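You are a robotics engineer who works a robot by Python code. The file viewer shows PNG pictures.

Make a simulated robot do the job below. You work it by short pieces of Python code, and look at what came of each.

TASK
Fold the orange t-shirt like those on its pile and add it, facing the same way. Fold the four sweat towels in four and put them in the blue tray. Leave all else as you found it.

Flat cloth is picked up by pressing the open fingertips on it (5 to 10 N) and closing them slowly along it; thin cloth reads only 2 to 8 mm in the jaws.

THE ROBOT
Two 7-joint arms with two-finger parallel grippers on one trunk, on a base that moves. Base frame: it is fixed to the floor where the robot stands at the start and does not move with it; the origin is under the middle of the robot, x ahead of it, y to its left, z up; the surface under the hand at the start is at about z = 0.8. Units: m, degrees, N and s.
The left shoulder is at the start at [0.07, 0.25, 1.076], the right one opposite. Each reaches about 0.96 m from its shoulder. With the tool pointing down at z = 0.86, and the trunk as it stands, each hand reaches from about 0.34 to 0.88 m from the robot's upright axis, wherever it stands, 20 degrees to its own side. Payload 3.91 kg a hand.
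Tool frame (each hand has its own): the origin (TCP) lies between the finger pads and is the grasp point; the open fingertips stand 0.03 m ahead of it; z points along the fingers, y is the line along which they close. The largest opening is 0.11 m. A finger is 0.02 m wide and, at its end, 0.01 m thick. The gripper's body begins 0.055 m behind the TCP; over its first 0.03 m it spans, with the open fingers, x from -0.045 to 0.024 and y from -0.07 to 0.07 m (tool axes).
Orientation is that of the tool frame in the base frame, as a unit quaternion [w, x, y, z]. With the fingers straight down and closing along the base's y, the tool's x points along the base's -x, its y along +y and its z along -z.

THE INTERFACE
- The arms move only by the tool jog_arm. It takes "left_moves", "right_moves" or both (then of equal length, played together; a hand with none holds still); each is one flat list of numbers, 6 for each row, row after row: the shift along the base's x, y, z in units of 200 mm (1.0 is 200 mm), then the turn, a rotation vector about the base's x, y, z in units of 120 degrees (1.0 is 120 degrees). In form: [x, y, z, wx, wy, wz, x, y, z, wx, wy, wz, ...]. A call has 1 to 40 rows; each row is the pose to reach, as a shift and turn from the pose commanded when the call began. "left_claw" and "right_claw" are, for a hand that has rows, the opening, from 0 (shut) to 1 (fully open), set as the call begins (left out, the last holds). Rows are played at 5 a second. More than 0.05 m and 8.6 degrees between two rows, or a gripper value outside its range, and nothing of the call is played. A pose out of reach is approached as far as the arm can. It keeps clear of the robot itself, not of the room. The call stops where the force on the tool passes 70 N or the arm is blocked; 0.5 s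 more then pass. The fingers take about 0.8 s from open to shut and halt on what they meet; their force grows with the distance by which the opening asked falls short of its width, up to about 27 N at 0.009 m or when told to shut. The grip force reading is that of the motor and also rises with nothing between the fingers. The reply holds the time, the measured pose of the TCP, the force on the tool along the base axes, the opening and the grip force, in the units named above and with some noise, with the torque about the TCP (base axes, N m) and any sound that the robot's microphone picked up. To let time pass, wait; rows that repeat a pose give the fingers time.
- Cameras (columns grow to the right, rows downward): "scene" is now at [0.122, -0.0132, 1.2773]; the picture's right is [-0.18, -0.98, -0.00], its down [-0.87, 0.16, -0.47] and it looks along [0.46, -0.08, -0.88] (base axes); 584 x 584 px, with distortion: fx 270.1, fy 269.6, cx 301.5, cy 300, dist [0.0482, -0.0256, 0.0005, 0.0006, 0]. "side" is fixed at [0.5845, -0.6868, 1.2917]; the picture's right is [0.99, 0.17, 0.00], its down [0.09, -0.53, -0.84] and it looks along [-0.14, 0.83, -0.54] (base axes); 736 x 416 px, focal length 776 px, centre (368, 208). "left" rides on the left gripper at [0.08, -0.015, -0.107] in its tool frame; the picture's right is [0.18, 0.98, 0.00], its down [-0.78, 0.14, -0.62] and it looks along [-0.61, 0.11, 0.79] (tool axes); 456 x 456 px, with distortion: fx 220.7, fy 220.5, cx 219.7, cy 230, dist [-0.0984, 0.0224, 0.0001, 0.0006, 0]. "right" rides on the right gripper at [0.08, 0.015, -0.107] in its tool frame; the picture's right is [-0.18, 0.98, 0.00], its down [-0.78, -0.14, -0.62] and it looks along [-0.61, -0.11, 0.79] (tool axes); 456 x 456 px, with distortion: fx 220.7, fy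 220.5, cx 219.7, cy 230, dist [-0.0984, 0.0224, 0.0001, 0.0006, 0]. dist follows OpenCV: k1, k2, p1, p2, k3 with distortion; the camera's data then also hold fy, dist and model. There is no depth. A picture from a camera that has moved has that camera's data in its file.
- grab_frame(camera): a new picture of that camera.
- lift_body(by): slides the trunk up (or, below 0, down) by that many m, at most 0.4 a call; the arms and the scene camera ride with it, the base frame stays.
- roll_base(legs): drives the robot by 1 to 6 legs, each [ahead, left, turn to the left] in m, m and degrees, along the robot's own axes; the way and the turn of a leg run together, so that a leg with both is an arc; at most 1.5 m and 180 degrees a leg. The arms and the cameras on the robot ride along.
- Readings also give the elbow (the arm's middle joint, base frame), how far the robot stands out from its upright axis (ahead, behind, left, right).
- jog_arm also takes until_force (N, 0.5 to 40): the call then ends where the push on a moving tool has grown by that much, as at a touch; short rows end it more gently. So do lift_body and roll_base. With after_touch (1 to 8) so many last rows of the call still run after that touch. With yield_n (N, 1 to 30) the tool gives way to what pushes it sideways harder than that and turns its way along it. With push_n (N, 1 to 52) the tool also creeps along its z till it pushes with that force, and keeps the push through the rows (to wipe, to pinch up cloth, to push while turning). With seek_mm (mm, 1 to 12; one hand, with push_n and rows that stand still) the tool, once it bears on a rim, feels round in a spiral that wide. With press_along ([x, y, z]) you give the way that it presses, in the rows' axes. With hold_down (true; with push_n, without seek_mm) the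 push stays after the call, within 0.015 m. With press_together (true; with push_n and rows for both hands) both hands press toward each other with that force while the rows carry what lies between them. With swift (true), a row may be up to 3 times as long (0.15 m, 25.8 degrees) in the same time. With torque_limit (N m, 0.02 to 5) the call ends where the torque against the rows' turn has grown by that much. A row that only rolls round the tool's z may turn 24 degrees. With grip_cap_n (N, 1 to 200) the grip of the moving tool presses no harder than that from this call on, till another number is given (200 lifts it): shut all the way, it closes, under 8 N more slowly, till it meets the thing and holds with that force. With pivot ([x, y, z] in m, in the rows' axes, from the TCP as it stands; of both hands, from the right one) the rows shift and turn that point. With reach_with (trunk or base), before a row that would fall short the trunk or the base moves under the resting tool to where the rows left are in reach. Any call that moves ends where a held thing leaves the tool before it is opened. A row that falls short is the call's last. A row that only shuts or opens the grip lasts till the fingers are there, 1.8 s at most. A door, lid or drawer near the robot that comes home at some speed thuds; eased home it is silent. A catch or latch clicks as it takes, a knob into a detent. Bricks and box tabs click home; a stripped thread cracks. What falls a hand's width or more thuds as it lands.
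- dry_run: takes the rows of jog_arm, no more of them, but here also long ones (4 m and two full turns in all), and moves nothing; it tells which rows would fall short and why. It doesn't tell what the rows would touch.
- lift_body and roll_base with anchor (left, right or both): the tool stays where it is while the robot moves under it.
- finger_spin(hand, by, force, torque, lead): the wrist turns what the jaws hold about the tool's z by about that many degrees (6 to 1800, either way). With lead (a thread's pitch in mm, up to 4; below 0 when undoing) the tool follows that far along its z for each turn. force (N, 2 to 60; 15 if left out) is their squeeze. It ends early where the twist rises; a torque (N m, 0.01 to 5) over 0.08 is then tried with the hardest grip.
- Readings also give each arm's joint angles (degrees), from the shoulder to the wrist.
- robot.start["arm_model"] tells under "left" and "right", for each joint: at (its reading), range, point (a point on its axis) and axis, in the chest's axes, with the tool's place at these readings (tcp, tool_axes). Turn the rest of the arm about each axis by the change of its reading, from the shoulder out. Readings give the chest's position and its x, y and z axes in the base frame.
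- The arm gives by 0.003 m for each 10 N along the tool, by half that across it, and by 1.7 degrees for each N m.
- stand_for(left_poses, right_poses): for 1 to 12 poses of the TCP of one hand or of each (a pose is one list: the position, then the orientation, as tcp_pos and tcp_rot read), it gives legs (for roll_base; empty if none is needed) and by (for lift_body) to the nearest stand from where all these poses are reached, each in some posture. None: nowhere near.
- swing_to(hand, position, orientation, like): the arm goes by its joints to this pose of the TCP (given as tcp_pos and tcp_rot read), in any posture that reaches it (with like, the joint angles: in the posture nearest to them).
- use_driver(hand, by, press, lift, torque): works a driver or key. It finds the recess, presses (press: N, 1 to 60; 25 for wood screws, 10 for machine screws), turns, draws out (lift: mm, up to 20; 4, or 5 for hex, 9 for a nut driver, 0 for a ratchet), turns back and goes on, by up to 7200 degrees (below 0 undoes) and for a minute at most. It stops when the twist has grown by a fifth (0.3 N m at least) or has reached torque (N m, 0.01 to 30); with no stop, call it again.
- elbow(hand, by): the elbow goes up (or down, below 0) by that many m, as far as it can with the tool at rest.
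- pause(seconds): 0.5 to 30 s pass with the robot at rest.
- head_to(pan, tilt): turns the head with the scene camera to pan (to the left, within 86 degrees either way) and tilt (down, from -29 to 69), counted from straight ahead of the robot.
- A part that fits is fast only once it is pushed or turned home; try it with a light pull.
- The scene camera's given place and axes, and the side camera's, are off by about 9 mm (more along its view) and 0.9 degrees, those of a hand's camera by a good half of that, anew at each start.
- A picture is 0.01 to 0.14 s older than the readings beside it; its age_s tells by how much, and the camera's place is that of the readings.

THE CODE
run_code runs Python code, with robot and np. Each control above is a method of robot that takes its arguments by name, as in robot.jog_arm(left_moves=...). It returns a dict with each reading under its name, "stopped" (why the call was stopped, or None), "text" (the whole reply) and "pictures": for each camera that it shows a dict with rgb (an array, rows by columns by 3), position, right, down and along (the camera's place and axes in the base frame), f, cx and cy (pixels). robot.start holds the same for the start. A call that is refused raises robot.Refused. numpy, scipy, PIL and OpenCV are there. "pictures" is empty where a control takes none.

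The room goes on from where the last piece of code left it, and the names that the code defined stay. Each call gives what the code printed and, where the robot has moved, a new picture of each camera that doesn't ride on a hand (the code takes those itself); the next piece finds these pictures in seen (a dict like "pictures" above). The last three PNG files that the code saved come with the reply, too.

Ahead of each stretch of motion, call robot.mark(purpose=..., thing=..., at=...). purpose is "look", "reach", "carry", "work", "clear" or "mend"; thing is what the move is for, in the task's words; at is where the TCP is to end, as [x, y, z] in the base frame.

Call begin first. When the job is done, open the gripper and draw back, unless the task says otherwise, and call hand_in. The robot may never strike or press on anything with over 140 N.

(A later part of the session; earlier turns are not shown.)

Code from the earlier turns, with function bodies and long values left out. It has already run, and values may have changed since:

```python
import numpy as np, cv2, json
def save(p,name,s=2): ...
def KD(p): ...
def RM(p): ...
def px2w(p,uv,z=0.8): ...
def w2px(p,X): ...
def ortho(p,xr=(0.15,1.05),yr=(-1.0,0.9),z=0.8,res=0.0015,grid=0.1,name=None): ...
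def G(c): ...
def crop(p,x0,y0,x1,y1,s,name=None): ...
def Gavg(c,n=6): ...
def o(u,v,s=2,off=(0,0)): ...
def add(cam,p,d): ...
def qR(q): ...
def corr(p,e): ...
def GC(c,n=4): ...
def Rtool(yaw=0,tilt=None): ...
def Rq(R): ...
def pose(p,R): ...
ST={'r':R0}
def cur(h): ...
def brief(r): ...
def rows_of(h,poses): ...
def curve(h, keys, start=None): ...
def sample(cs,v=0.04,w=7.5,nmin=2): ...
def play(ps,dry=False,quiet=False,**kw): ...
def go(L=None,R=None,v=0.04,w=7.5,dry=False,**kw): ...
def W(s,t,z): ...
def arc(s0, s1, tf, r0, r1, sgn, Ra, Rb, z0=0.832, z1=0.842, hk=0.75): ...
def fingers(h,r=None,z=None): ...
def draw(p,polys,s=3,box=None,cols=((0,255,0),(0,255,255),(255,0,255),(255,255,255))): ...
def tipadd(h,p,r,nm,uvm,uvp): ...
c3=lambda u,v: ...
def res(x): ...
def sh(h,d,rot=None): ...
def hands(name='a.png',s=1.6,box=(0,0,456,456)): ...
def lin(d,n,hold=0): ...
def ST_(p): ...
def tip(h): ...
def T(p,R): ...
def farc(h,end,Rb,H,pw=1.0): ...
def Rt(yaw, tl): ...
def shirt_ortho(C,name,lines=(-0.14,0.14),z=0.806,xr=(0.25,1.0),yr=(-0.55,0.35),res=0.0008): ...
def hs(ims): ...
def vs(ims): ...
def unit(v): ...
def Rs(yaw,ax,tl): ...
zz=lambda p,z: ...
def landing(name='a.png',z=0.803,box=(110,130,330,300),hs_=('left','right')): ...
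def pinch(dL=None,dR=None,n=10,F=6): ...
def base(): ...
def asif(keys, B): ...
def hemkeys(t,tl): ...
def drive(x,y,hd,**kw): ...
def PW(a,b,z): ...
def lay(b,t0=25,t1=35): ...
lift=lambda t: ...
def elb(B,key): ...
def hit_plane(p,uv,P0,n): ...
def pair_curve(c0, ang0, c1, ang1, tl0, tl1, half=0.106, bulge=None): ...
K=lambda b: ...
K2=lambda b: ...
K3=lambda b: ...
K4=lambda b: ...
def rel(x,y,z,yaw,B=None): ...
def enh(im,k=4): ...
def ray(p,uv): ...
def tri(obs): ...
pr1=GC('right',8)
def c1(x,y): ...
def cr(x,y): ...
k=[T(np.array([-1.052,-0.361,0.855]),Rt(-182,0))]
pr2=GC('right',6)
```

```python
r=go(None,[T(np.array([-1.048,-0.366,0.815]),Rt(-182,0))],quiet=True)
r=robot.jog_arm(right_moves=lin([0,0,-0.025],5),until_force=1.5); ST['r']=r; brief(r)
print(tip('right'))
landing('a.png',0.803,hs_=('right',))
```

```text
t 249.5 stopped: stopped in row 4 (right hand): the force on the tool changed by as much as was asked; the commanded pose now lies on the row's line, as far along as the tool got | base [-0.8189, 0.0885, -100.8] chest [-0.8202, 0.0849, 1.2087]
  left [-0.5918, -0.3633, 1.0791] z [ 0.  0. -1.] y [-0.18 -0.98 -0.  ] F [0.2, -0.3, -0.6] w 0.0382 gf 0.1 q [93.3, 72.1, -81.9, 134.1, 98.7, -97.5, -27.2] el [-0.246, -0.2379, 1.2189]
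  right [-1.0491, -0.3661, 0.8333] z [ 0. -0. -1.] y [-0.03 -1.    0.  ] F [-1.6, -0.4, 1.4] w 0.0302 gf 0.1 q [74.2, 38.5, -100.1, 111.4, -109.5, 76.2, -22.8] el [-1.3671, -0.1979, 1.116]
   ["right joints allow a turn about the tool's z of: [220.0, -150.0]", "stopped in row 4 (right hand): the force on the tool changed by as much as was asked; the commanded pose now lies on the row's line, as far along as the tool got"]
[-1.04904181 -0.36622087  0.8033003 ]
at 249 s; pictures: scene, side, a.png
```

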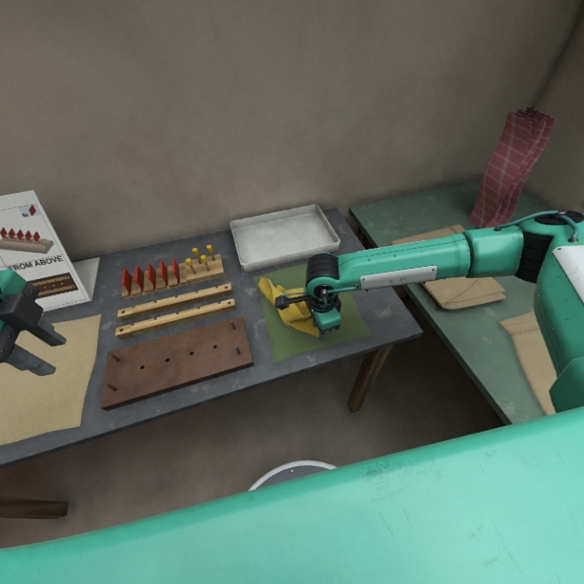

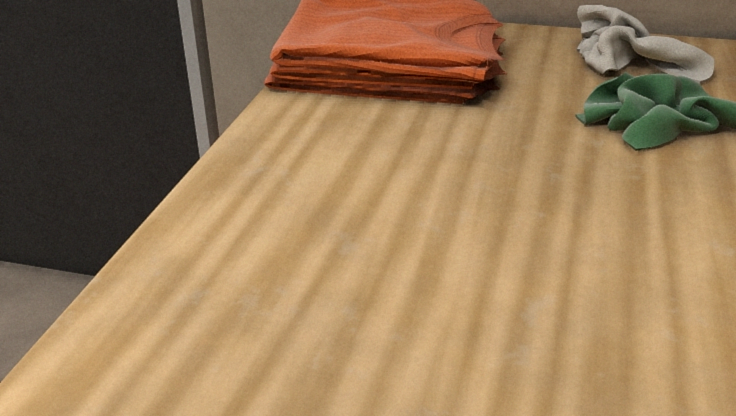

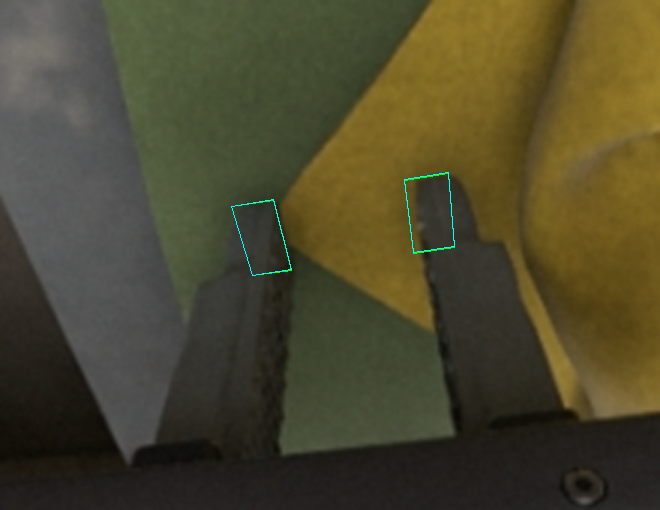

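```python
r=robot.jog_arm(right_moves=lin([0,-0.013,0],9,2),right_claw=0.0,grip_cap_n=7); ST['r']=r; brief(r)
a=G('right')['rgb']
r=robot.jog_arm(right_moves=lin([0,0,0],2),right_claw=0.0,grip_cap_n=200); ST['r']=r
r=robot.jog_arm(right_moves=lin([0,0,0.035],3)); ST['r']=r; brief(r)
b=G('right')['rgb']
save(hs([a,b]),'a.png',2)
```

```text
t 251.8 stopped: None | base [-0.8189, 0.0885, -100.8] chest [-0.8201, 0.085, 1.2087]
  left [-0.5917, -0.3632, 1.0792] z [ 0.  0. -1.] y [-0.18 -0.98 -0.  ] F [0.2, -0.3, -0.5] w 0.0382 gf 0.1 q [93.3, 72.1, -81.9, 134.1, 98.7, -97.5, -27.2] el [-0.246, -0.2379, 1.2189]
  right [-1.0493, -0.3786, 0.8332] z [ 0.    0.01 -1.  ] y [-0.03 -1.   -0.01] F [-0.3, 1.7, 2.2] w 0.0 gf 20.8 q [74.4, 37.5, -99.6, 108.8, -107.9, 76.4, -24.7] el [-1.3622, -0.2029, 1.1171]
   ["right joints allow a turn about the tool's z of: [220.0, -150.0]"]
t 253.4 stopped: None | base [-0.8189, 0.0884, -100.8] chest [-0.8201, 0.0846, 1.2087]
  left [-0.5917, -0.3635, 1.0791] z [ 0.  0. -1.] y [-0.18 -0.98 -0.  ] F [0.2, -0.4, -0.6] w 0.0382 gf 0.0 q [93.3, 72.1, -81.9, 134.1, 98.7, -97.5, -27.2] el [-0.246, -0.2379, 1.2189]
  right [-1.0488, -0.3792, 0.8677] z [ 0.    0.01 -1.  ] y [-0.03 -1.   -0.01] F [0.0, -0.9, -0.6] w 0.0 gf 21.3 q [77.0, 38.3, -97.7, 111.1, -105.2, 79.2, -24.3] el [-1.367, -0.2031, 1.1321]
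   ["right joints allow a turn about the tool's z of: [200.0, -150.0]"]
at 253 s; pictures: scene, side, a.png
```

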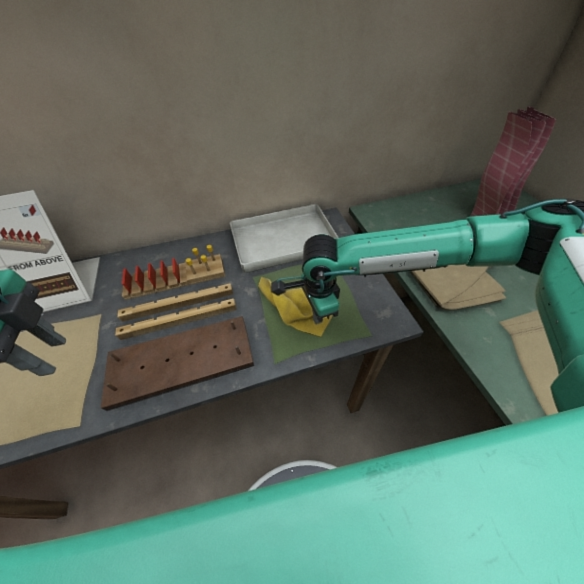

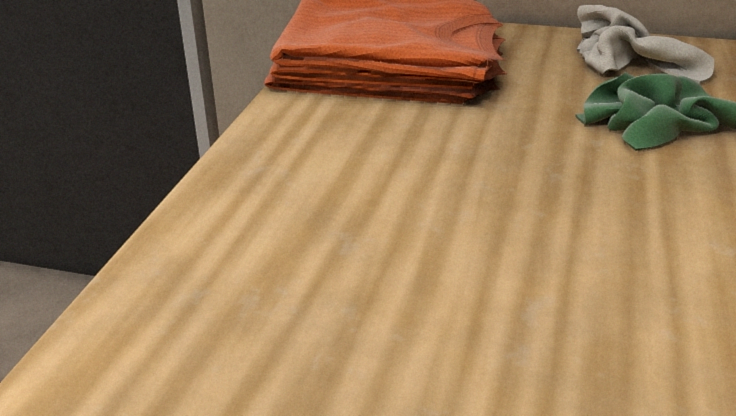

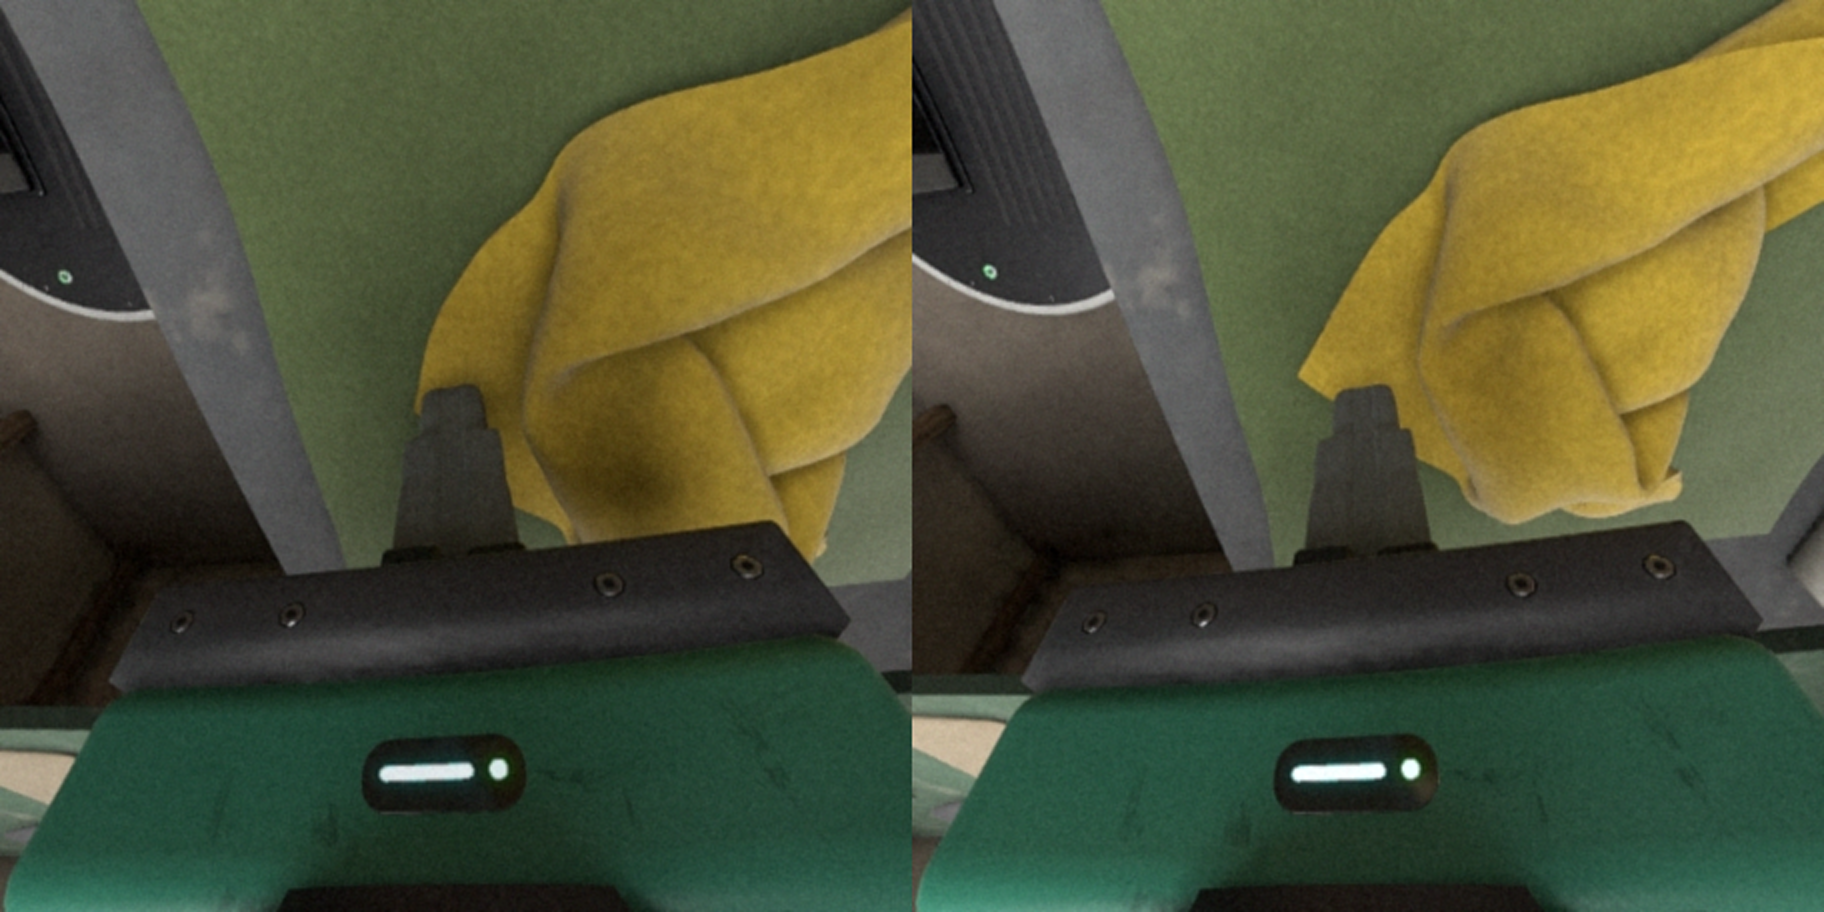

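```python
pr3=GC('right',6)
save(pr3['rgb'],'a.png',2.5)
o_=ortho(pr3,xr=(-1.15,-0.95),yr=(-0.52,-0.30),z=0.803,res=0.0003,grid=0.02,name='b.png')
o_=ortho(pr2,xr=(-1.15,-0.95),yr=(-0.52,-0.30),z=0.803,res=0.0003,grid=0.02,name='c.png')
```

```text
at 253 s; pictures: a.png, b.png, c.png
```

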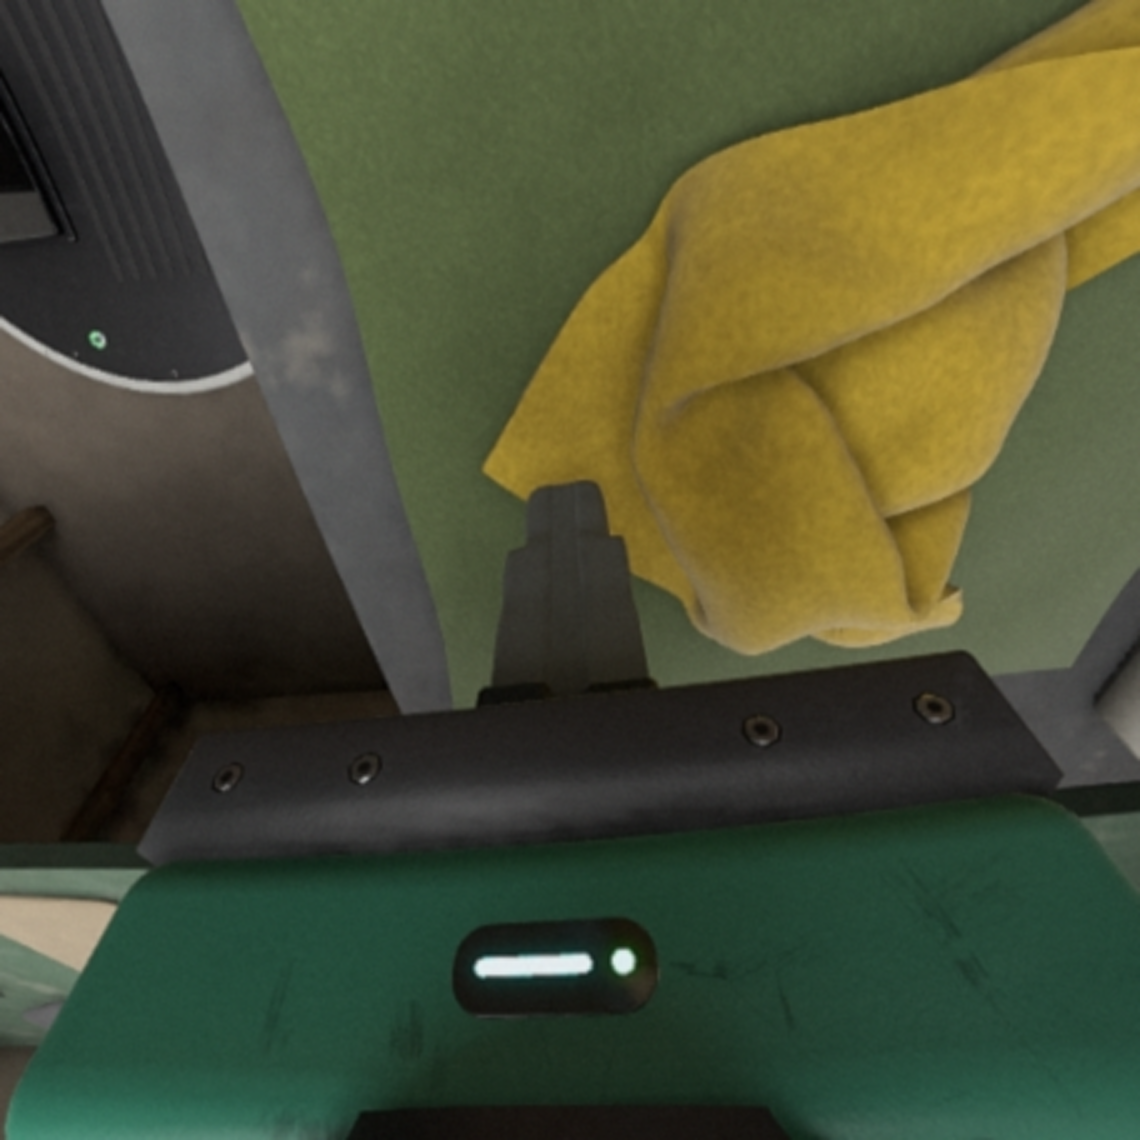

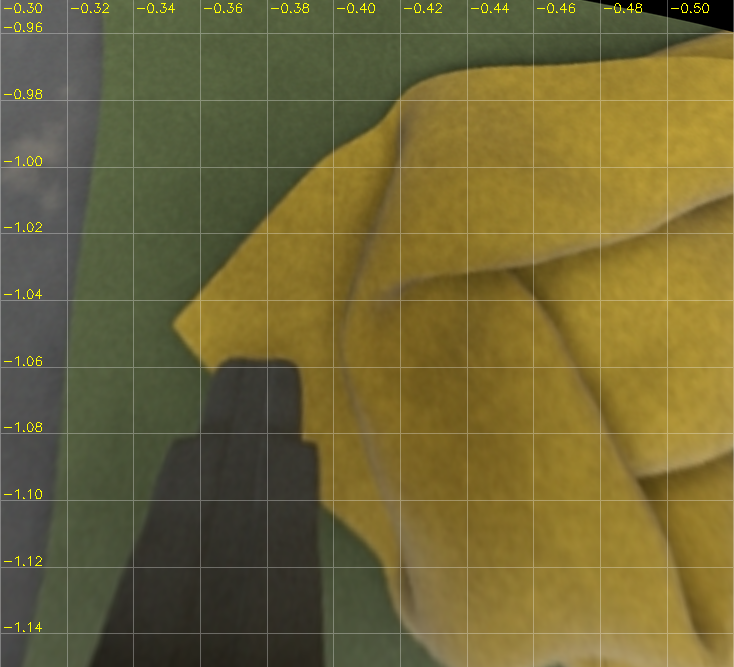

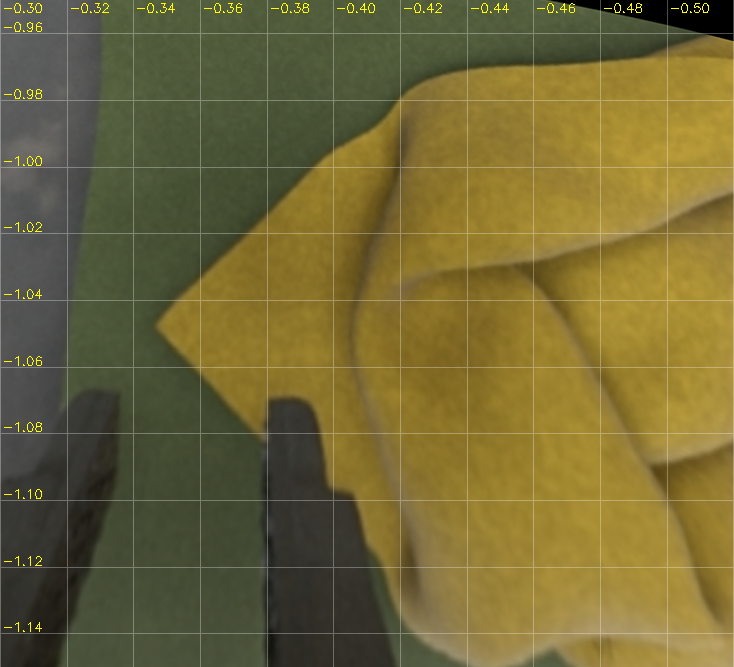

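```python
robot.mark(purpose="mend", thing="yellow sweat towel", at=[-1.048,-0.383,0.833])
r=go(None,[T(np.array([-1.048,-0.381,0.822]),Rt(-182,0)),T(np.array([-1.048,-0.382,0.806]),Rt(-182,0))],v=0.008,right_claw=0.03/0.11)
a=G('right')['rgb']
r=pinch(None,[0,-0.004,0],n=9,F=6)
b=G('right')['rgb']
save(hs([a,b]),'a.png',2)
```

```text
t 255.0 stopped: None | base [-0.8189, 0.0885, -100.8] chest [-0.8201, 0.0848, 1.2088]
  left [-0.5917, -0.3634, 1.0792] z [ 0.  0. -1.] y [-0.18 -0.98 -0.  ] F [0.1, -0.3, -0.6] w 0.0382 gf 0.1 q [93.3, 72.1, -81.9, 134.1, 98.7, -97.5, -27.2] el [-0.246, -0.2379, 1.2189]
  right [-1.0482, -0.3826, 0.8364] z [-0.  0. -1.] y [-0.04 -1.    0.  ] F [-0.8, -0.4, 1.2] w 0.03 gf 0.2 q [74.4, 37.3, -99.0, 108.6, -108.2, 77.0, -24.1] el [-1.361, -0.204, 1.1161]
   ["right joints allow a turn about the tool's z of: [220.0, -150.0]"]
pressed [([-1.0482, -0.3821, 0.8351], [0.0, -0.5, 4.3])]
closing [0.0]
t 260.4 stopped: None | base [-0.8189, 0.0885, -100.8] chest [-0.8199, 0.0856, 1.2086]
  left [-0.5917, -0.363, 1.0793] z [ 0.  0. -1.] y [-0.18 -0.98 -0.  ] F [0.2, -0.2, -0.6] w 0.0382 gf 0.0 q [93.3, 72.1, -81.9, 134.0, 98.6, -97.5, -27.2] el [-0.246, -0.2391, 1.219]
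  right [-1.0481, -0.3844, 0.8327] z [-0.  0. -1.] y [-0.04 -1.   -0.  ] F [-1.3, 3.9, 6.5] w 0.0 gf 18.5 q [74.0, 37.0, -98.9, 107.8, -108.2, 76.7, -24.8] el [-1.359, -0.2049, 1.1142]
   ["right joints allow a turn about the tool's z of: [220.0, -150.0]"]
at 260 s; pictures: scene, side, a.png
```

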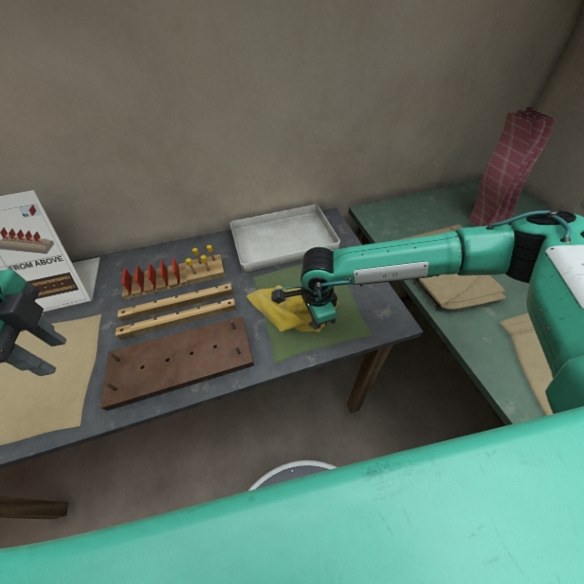

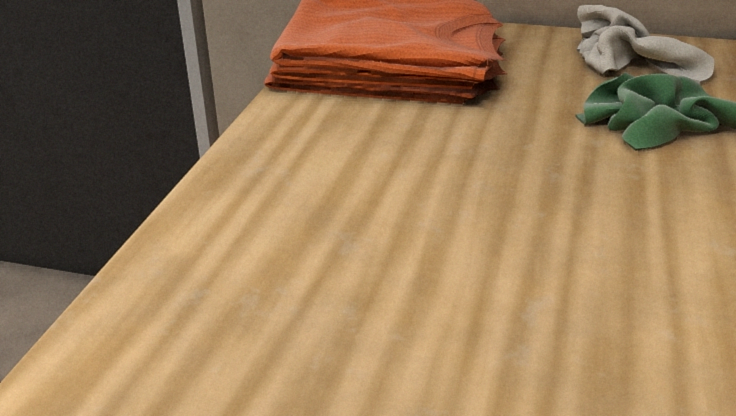

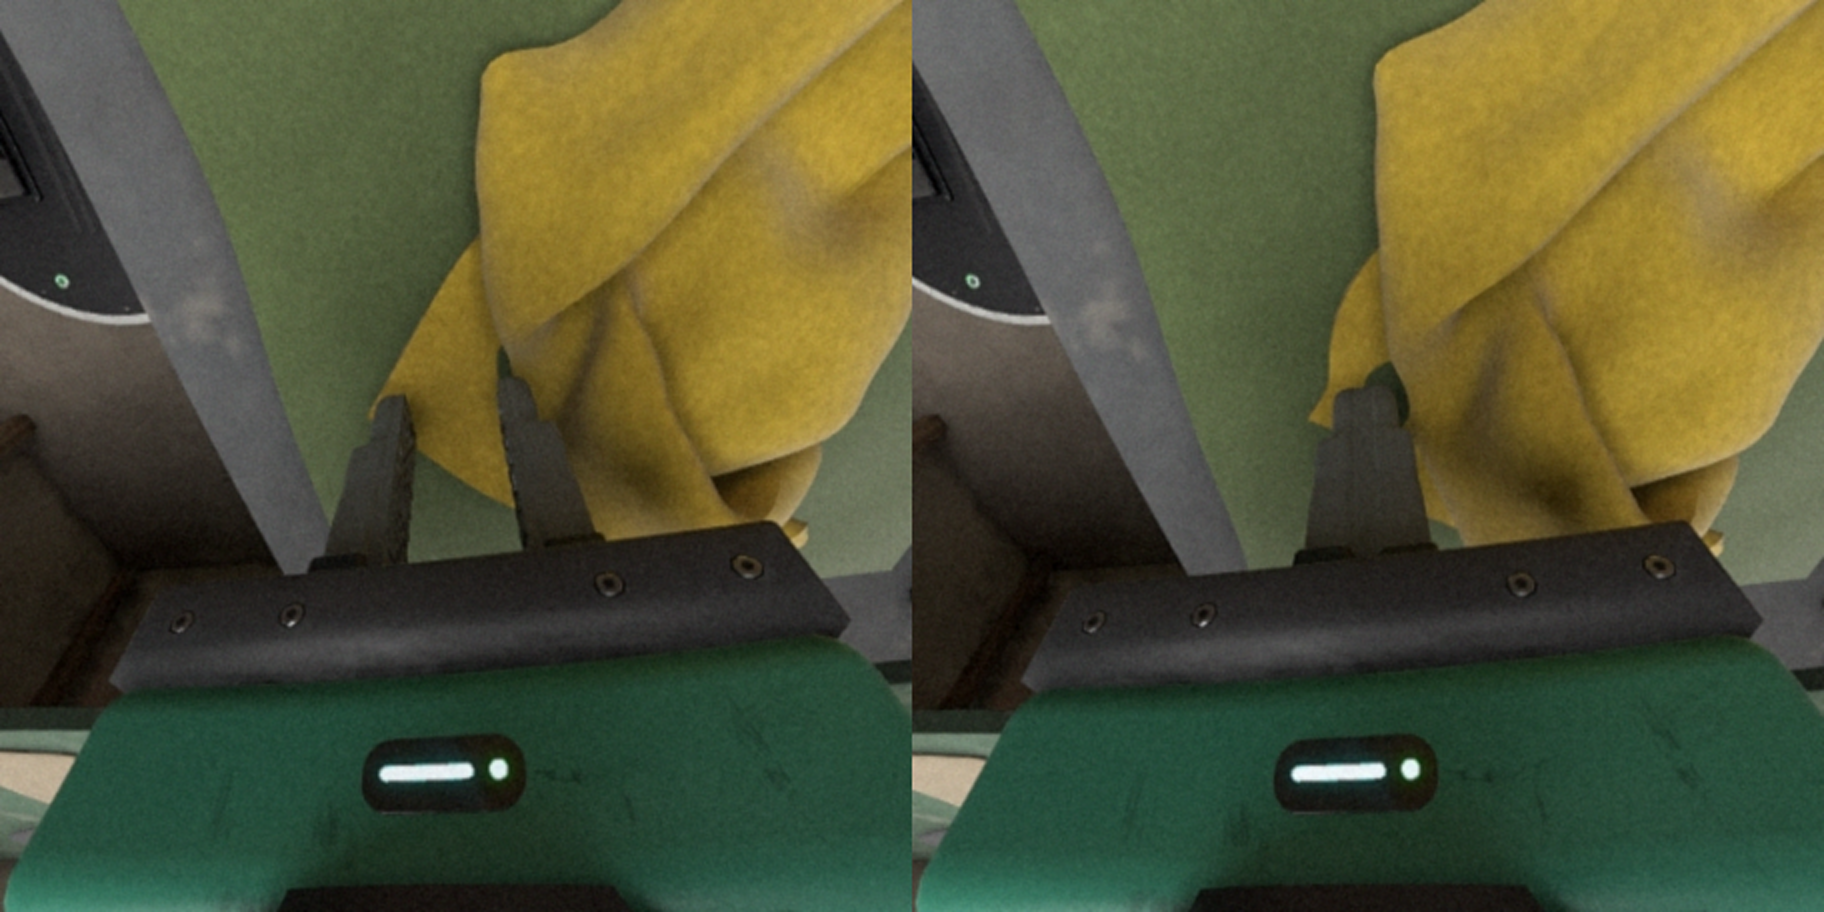

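```python
r=robot.jog_arm(right_moves=lin([0,0,0.05],3)); ST['r']=r; brief(r)
pr4=GC('right',6)
save(pr4['rgb'],'a.png',2.5)
o_=ortho(pr4,xr=(-1.2,-0.9),yr=(-0.62,-0.30),z=0.803,res=0.0003,grid=0.02,name='b.png')
```

```text
t 261.3 stopped: stopped in row 3 (right hand): the held thing left the tool; the commanded pose is now the measured one | base [-0.8189, 0.0884, -100.8] chest [-0.8201, 0.0844, 1.2087]
  left [-0.5916, -0.3635, 1.0792] z [ 0.  0. -1.] y [-0.18 -0.98 -0.  ] F [0.2, -0.2, -0.6] w 0.0382 gf 0.0 q [93.3, 72.1, -81.9, 134.1, 98.7, -97.5, -27.2] el [-0.246, -0.2381, 1.2189]
  right [-1.0476, -0.3862, 0.873] z [-0. -0. -1.] y [-0.04 -1.    0.  ] F [-0.2, -0.6, -0.2] w 0.0 gf 18.9 q [77.1, 37.9, -96.8, 110.5, -105.1, 79.9, -24.2] el [-1.3649, -0.205, 1.132]
   ["right joints allow a turn about the tool's z of: [200.0, -150.0]", 'stopped in row 3 (right hand): the held thing left the tool; the commanded pose is now the measured one']
at 261 s; pictures: scene, side, a.png, b.png
```

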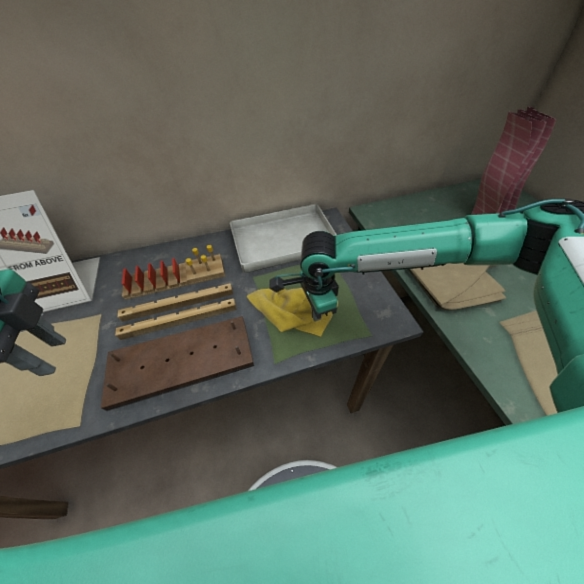

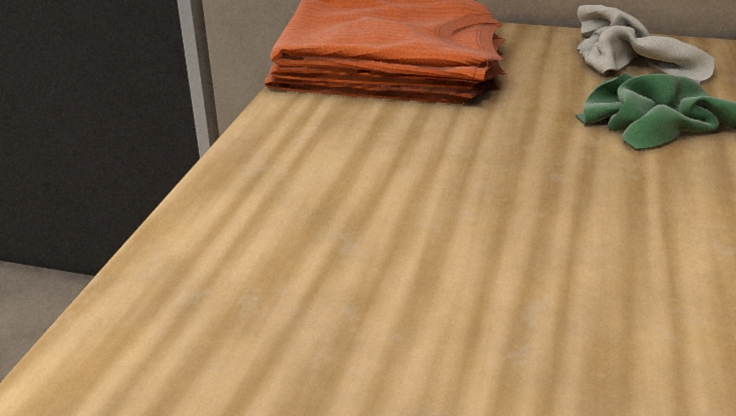

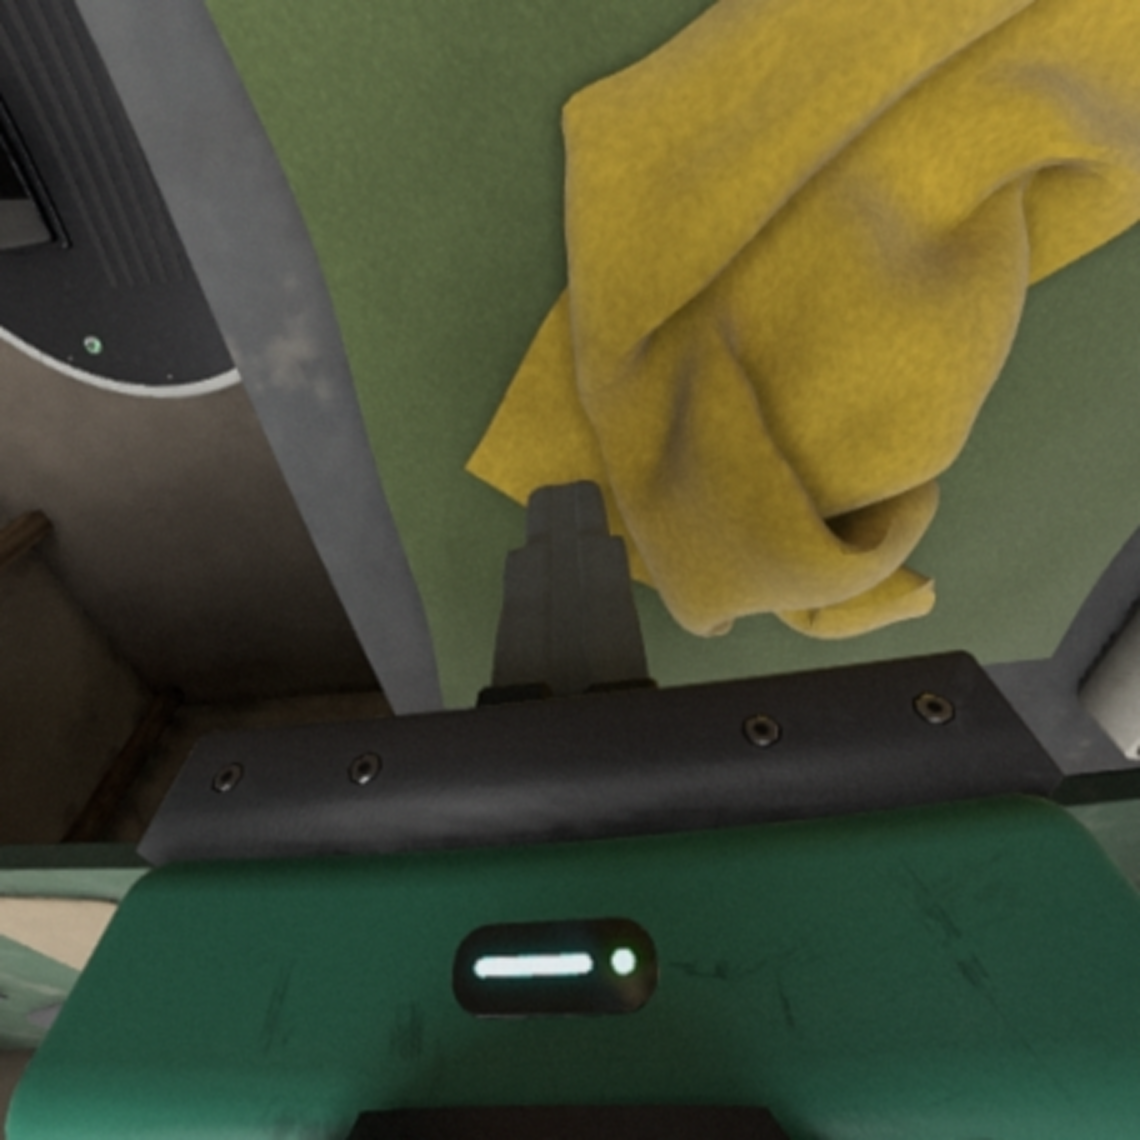

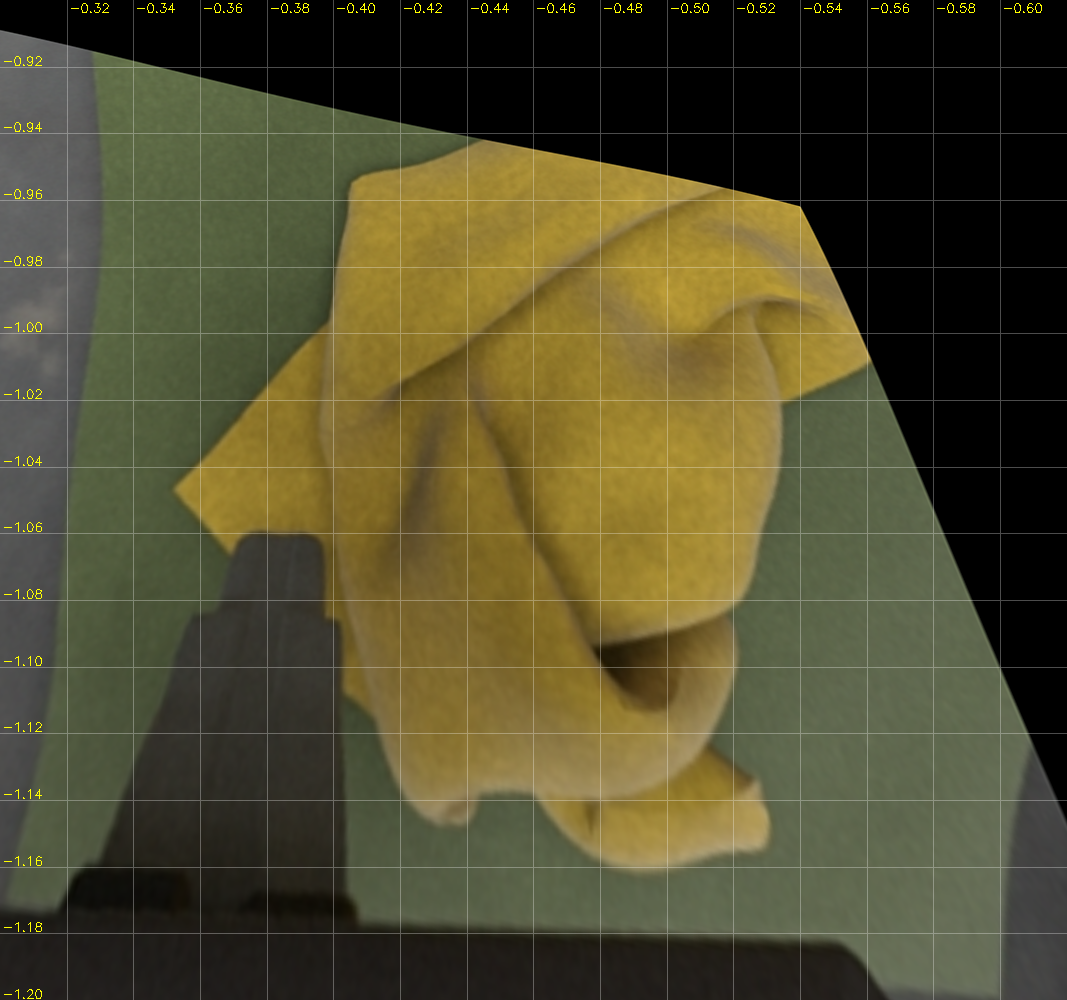

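```python
robot.mark(purpose="mend", thing="yellow sweat towel", at=[-1.047,-0.385,0.833])
r=go(None,[T(np.array([-1.047,-0.380,0.842]),Rt(-137,0)),T(np.array([-1.047,-0.383,0.825]),Rt(-92,0))],v=0.03,w=8.3,right_claw=0.055/0.11)
landing('a.png',0.803,hs_=('right',),box=(80,90,360,300))
```

```text
t 264.3 stopped: None | base [-0.8189, 0.0885, -100.8] chest [-0.8201, 0.0846, 1.2083]
  left [-0.5917, -0.3634, 1.0791] z [ 0.  0. -1.] y [-0.18 -0.98 -0.  ] F [0.2, -0.3, -0.6] w 0.0382 gf 0.0 q [93.3, 72.1, -81.8, 134.1, 98.7, -97.5, -27.2] el [-0.246, -0.2381, 1.2189]
  right [-1.0469, -0.3824, 0.8552] z [-0. -0. -1.] y [ 1.   -0.03  0.  ] F [-0.1, -0.1, -0.2] w 0.0554 gf 0.1 q [80.9, 36.9, -104.3, 110.1, -104.3, 74.1, -112.9] el [-1.3611, -0.2142, 1.151]
   ["right joints allow a turn about the tool's z of: [310.0, -60.0]"]
at 264 s; pictures: scene, side, a.png
```

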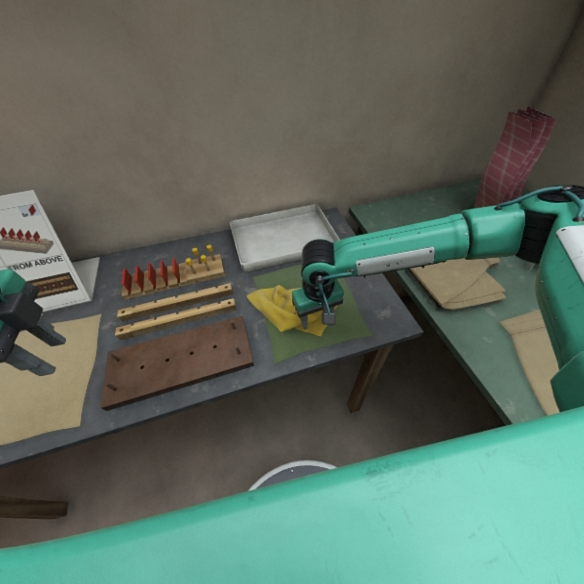

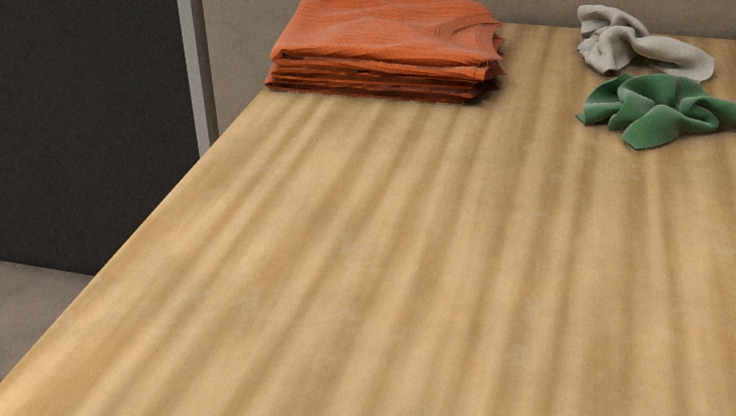

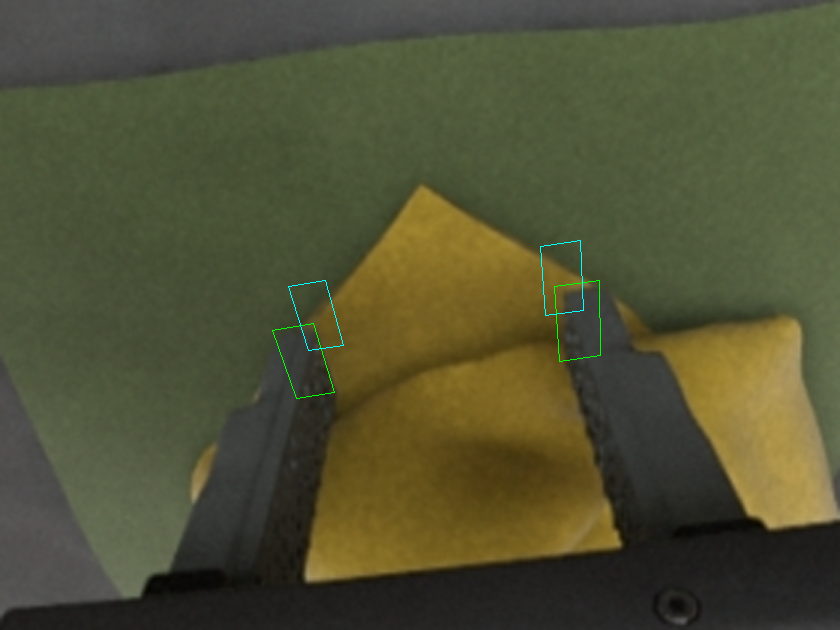

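```python
r=go(None,[T(np.array([-1.047,-0.386,0.805]),Rt(-92,0))],v=0.01,quiet=True)
a=G('right')['rgb']
r=pinch(None,[0,0,0],n=16,F=6)
b=G('right')['rgb']
save(hs([a,b]),'a.png',2)
```

```text
pressed [([-1.0473, -0.386, 0.834], [-1.6, 0.3, 5.2])]
closing [0.0]
t 271.7 stopped: None | base [-0.8189, 0.0885, -100.8] chest [-0.8198, 0.0852, 1.2083]
  left [-0.5917, -0.3632, 1.0792] z [ 0.  0. -1.] y [-0.18 -0.98 -0.  ] F [0.2, -0.2, -0.5] w 0.0382 gf 0.0 q [93.3, 72.1, -81.9, 134.0, 98.7, -97.5, -27.2] el [-0.246, -0.2381, 1.2189]
  right [-1.0472, -0.3862, 0.8327] z [ 0.  0. -1.] y [ 1.   -0.04  0.  ] F [-1.5, 0.1, 6.7] w 0.0 gf 3.0 q [78.8, 36.0, -104.8, 107.6, -105.6, 72.7, -113.4] el [-1.3561, -0.215, 1.1381]
   ["right joints allow a turn about the tool's z of: [310.0, -60.0]"]
at 272 s; pictures: scene, side, a.png
```

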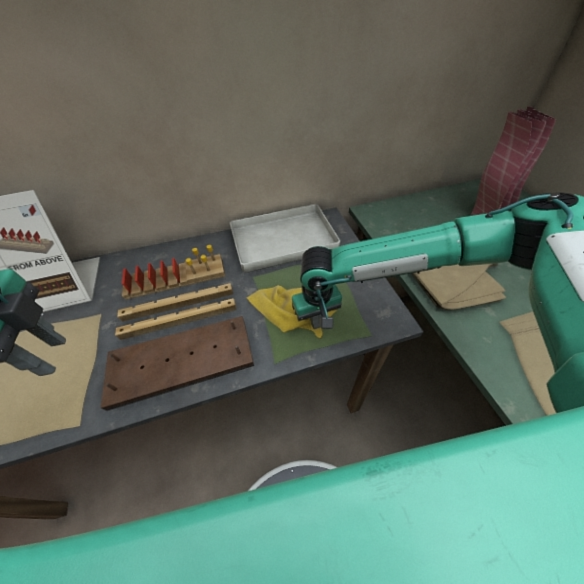

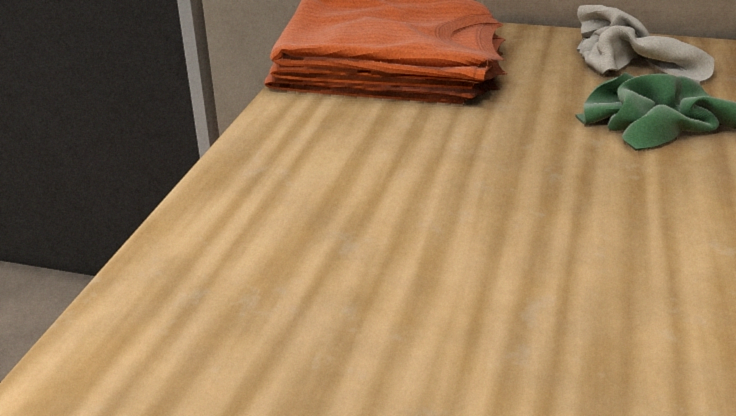

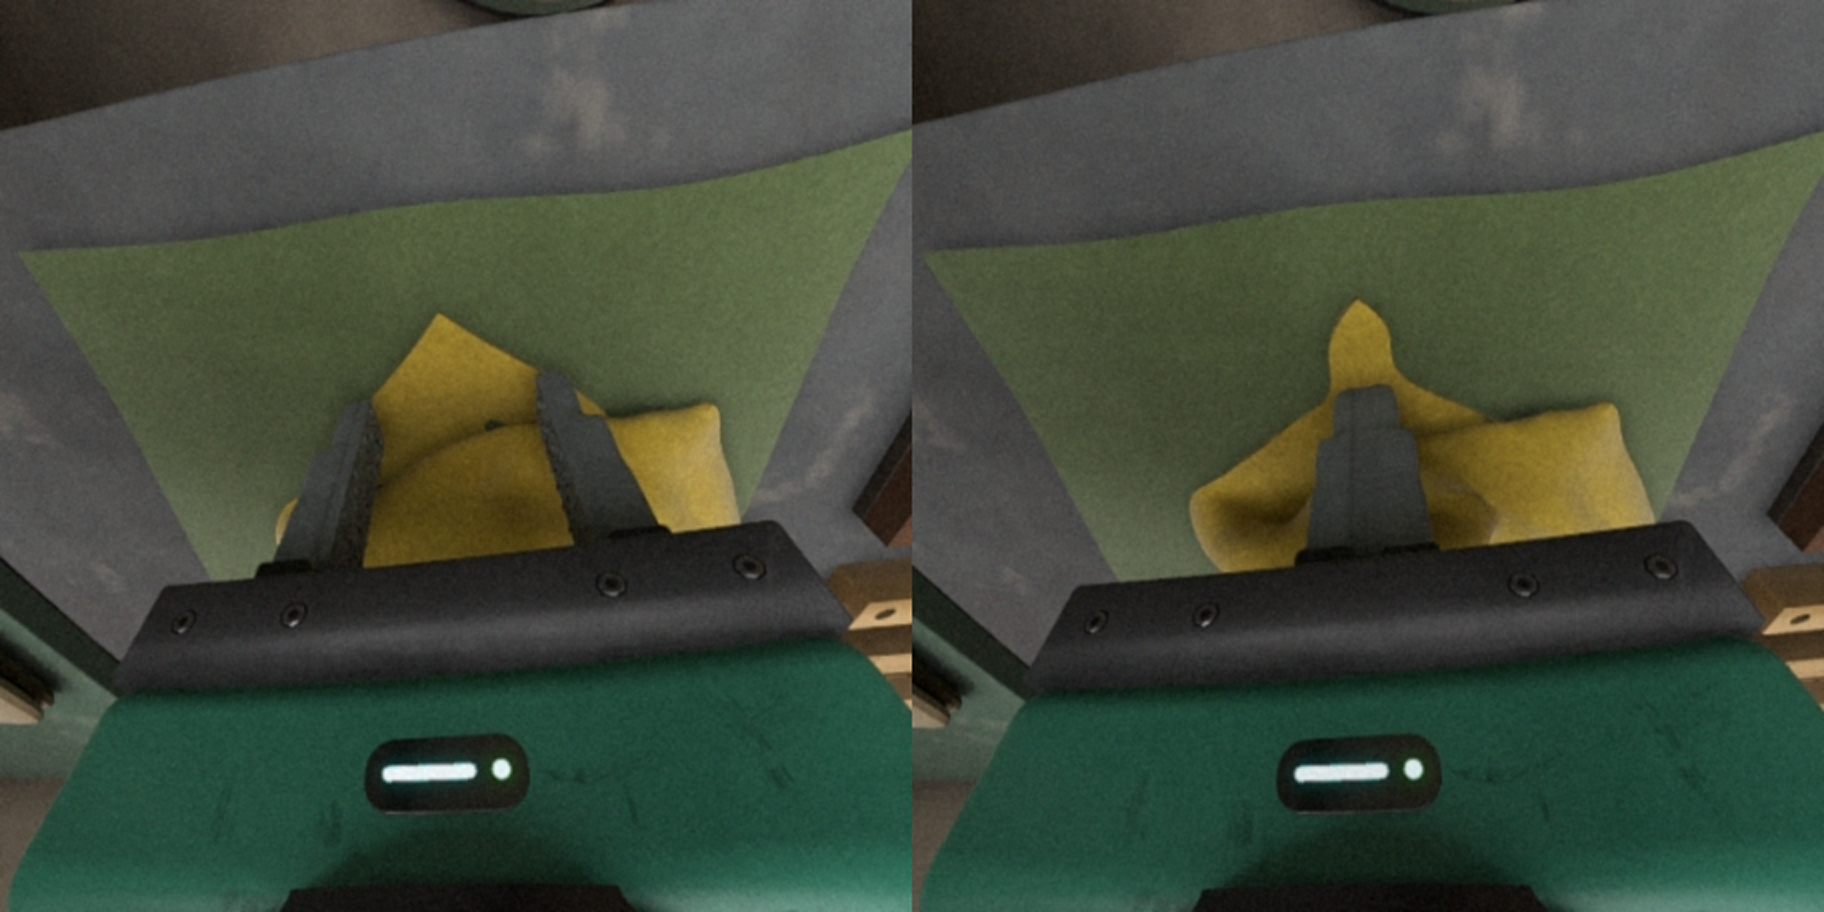

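```python
r=robot.jog_arm(right_moves=lin([0,0,0.03],6),right_claw=0.0,grip_cap_n=200); ST['r']=r; brief(r)
pr4=GC('right',4)
save(pr4['rgb'],'a.png',2.5)
```

```text
t 272.7 stopped: stopped in row 4 (right hand): the held thing left the tool; the commanded pose is now the measured one | base [-0.8189, 0.0884, -100.8] chest [-0.8199, 0.0847, 1.2083]
  left [-0.5917, -0.3634, 1.0793] z [ 0.  0. -1.] y [-0.18 -0.98 -0.  ] F [0.3, -0.2, -0.5] w 0.0382 gf 0.2 q [93.4, 72.1, -81.8, 134.1, 98.7, -97.5, -27.2] el [-0.246, -0.2381, 1.2189]
  right [-1.0478, -0.386, 0.8478] z [ 0.  0. -1.] y [ 1.   -0.04  0.  ] F [-0.1, -0.5, -0.3] w 0.0 gf 2.9 q [80.0, 36.6, -104.1, 108.8, -104.4, 73.8, -113.3] el [-1.3589, -0.2142, 1.145]
   ["right joints allow a turn about the tool's z of: [310.0, -60.0]", 'stopped in row 4 (right hand): the held thing left the tool; the commanded pose is now the measured one']
at 273 s; pictures: scene, side, a.png
```

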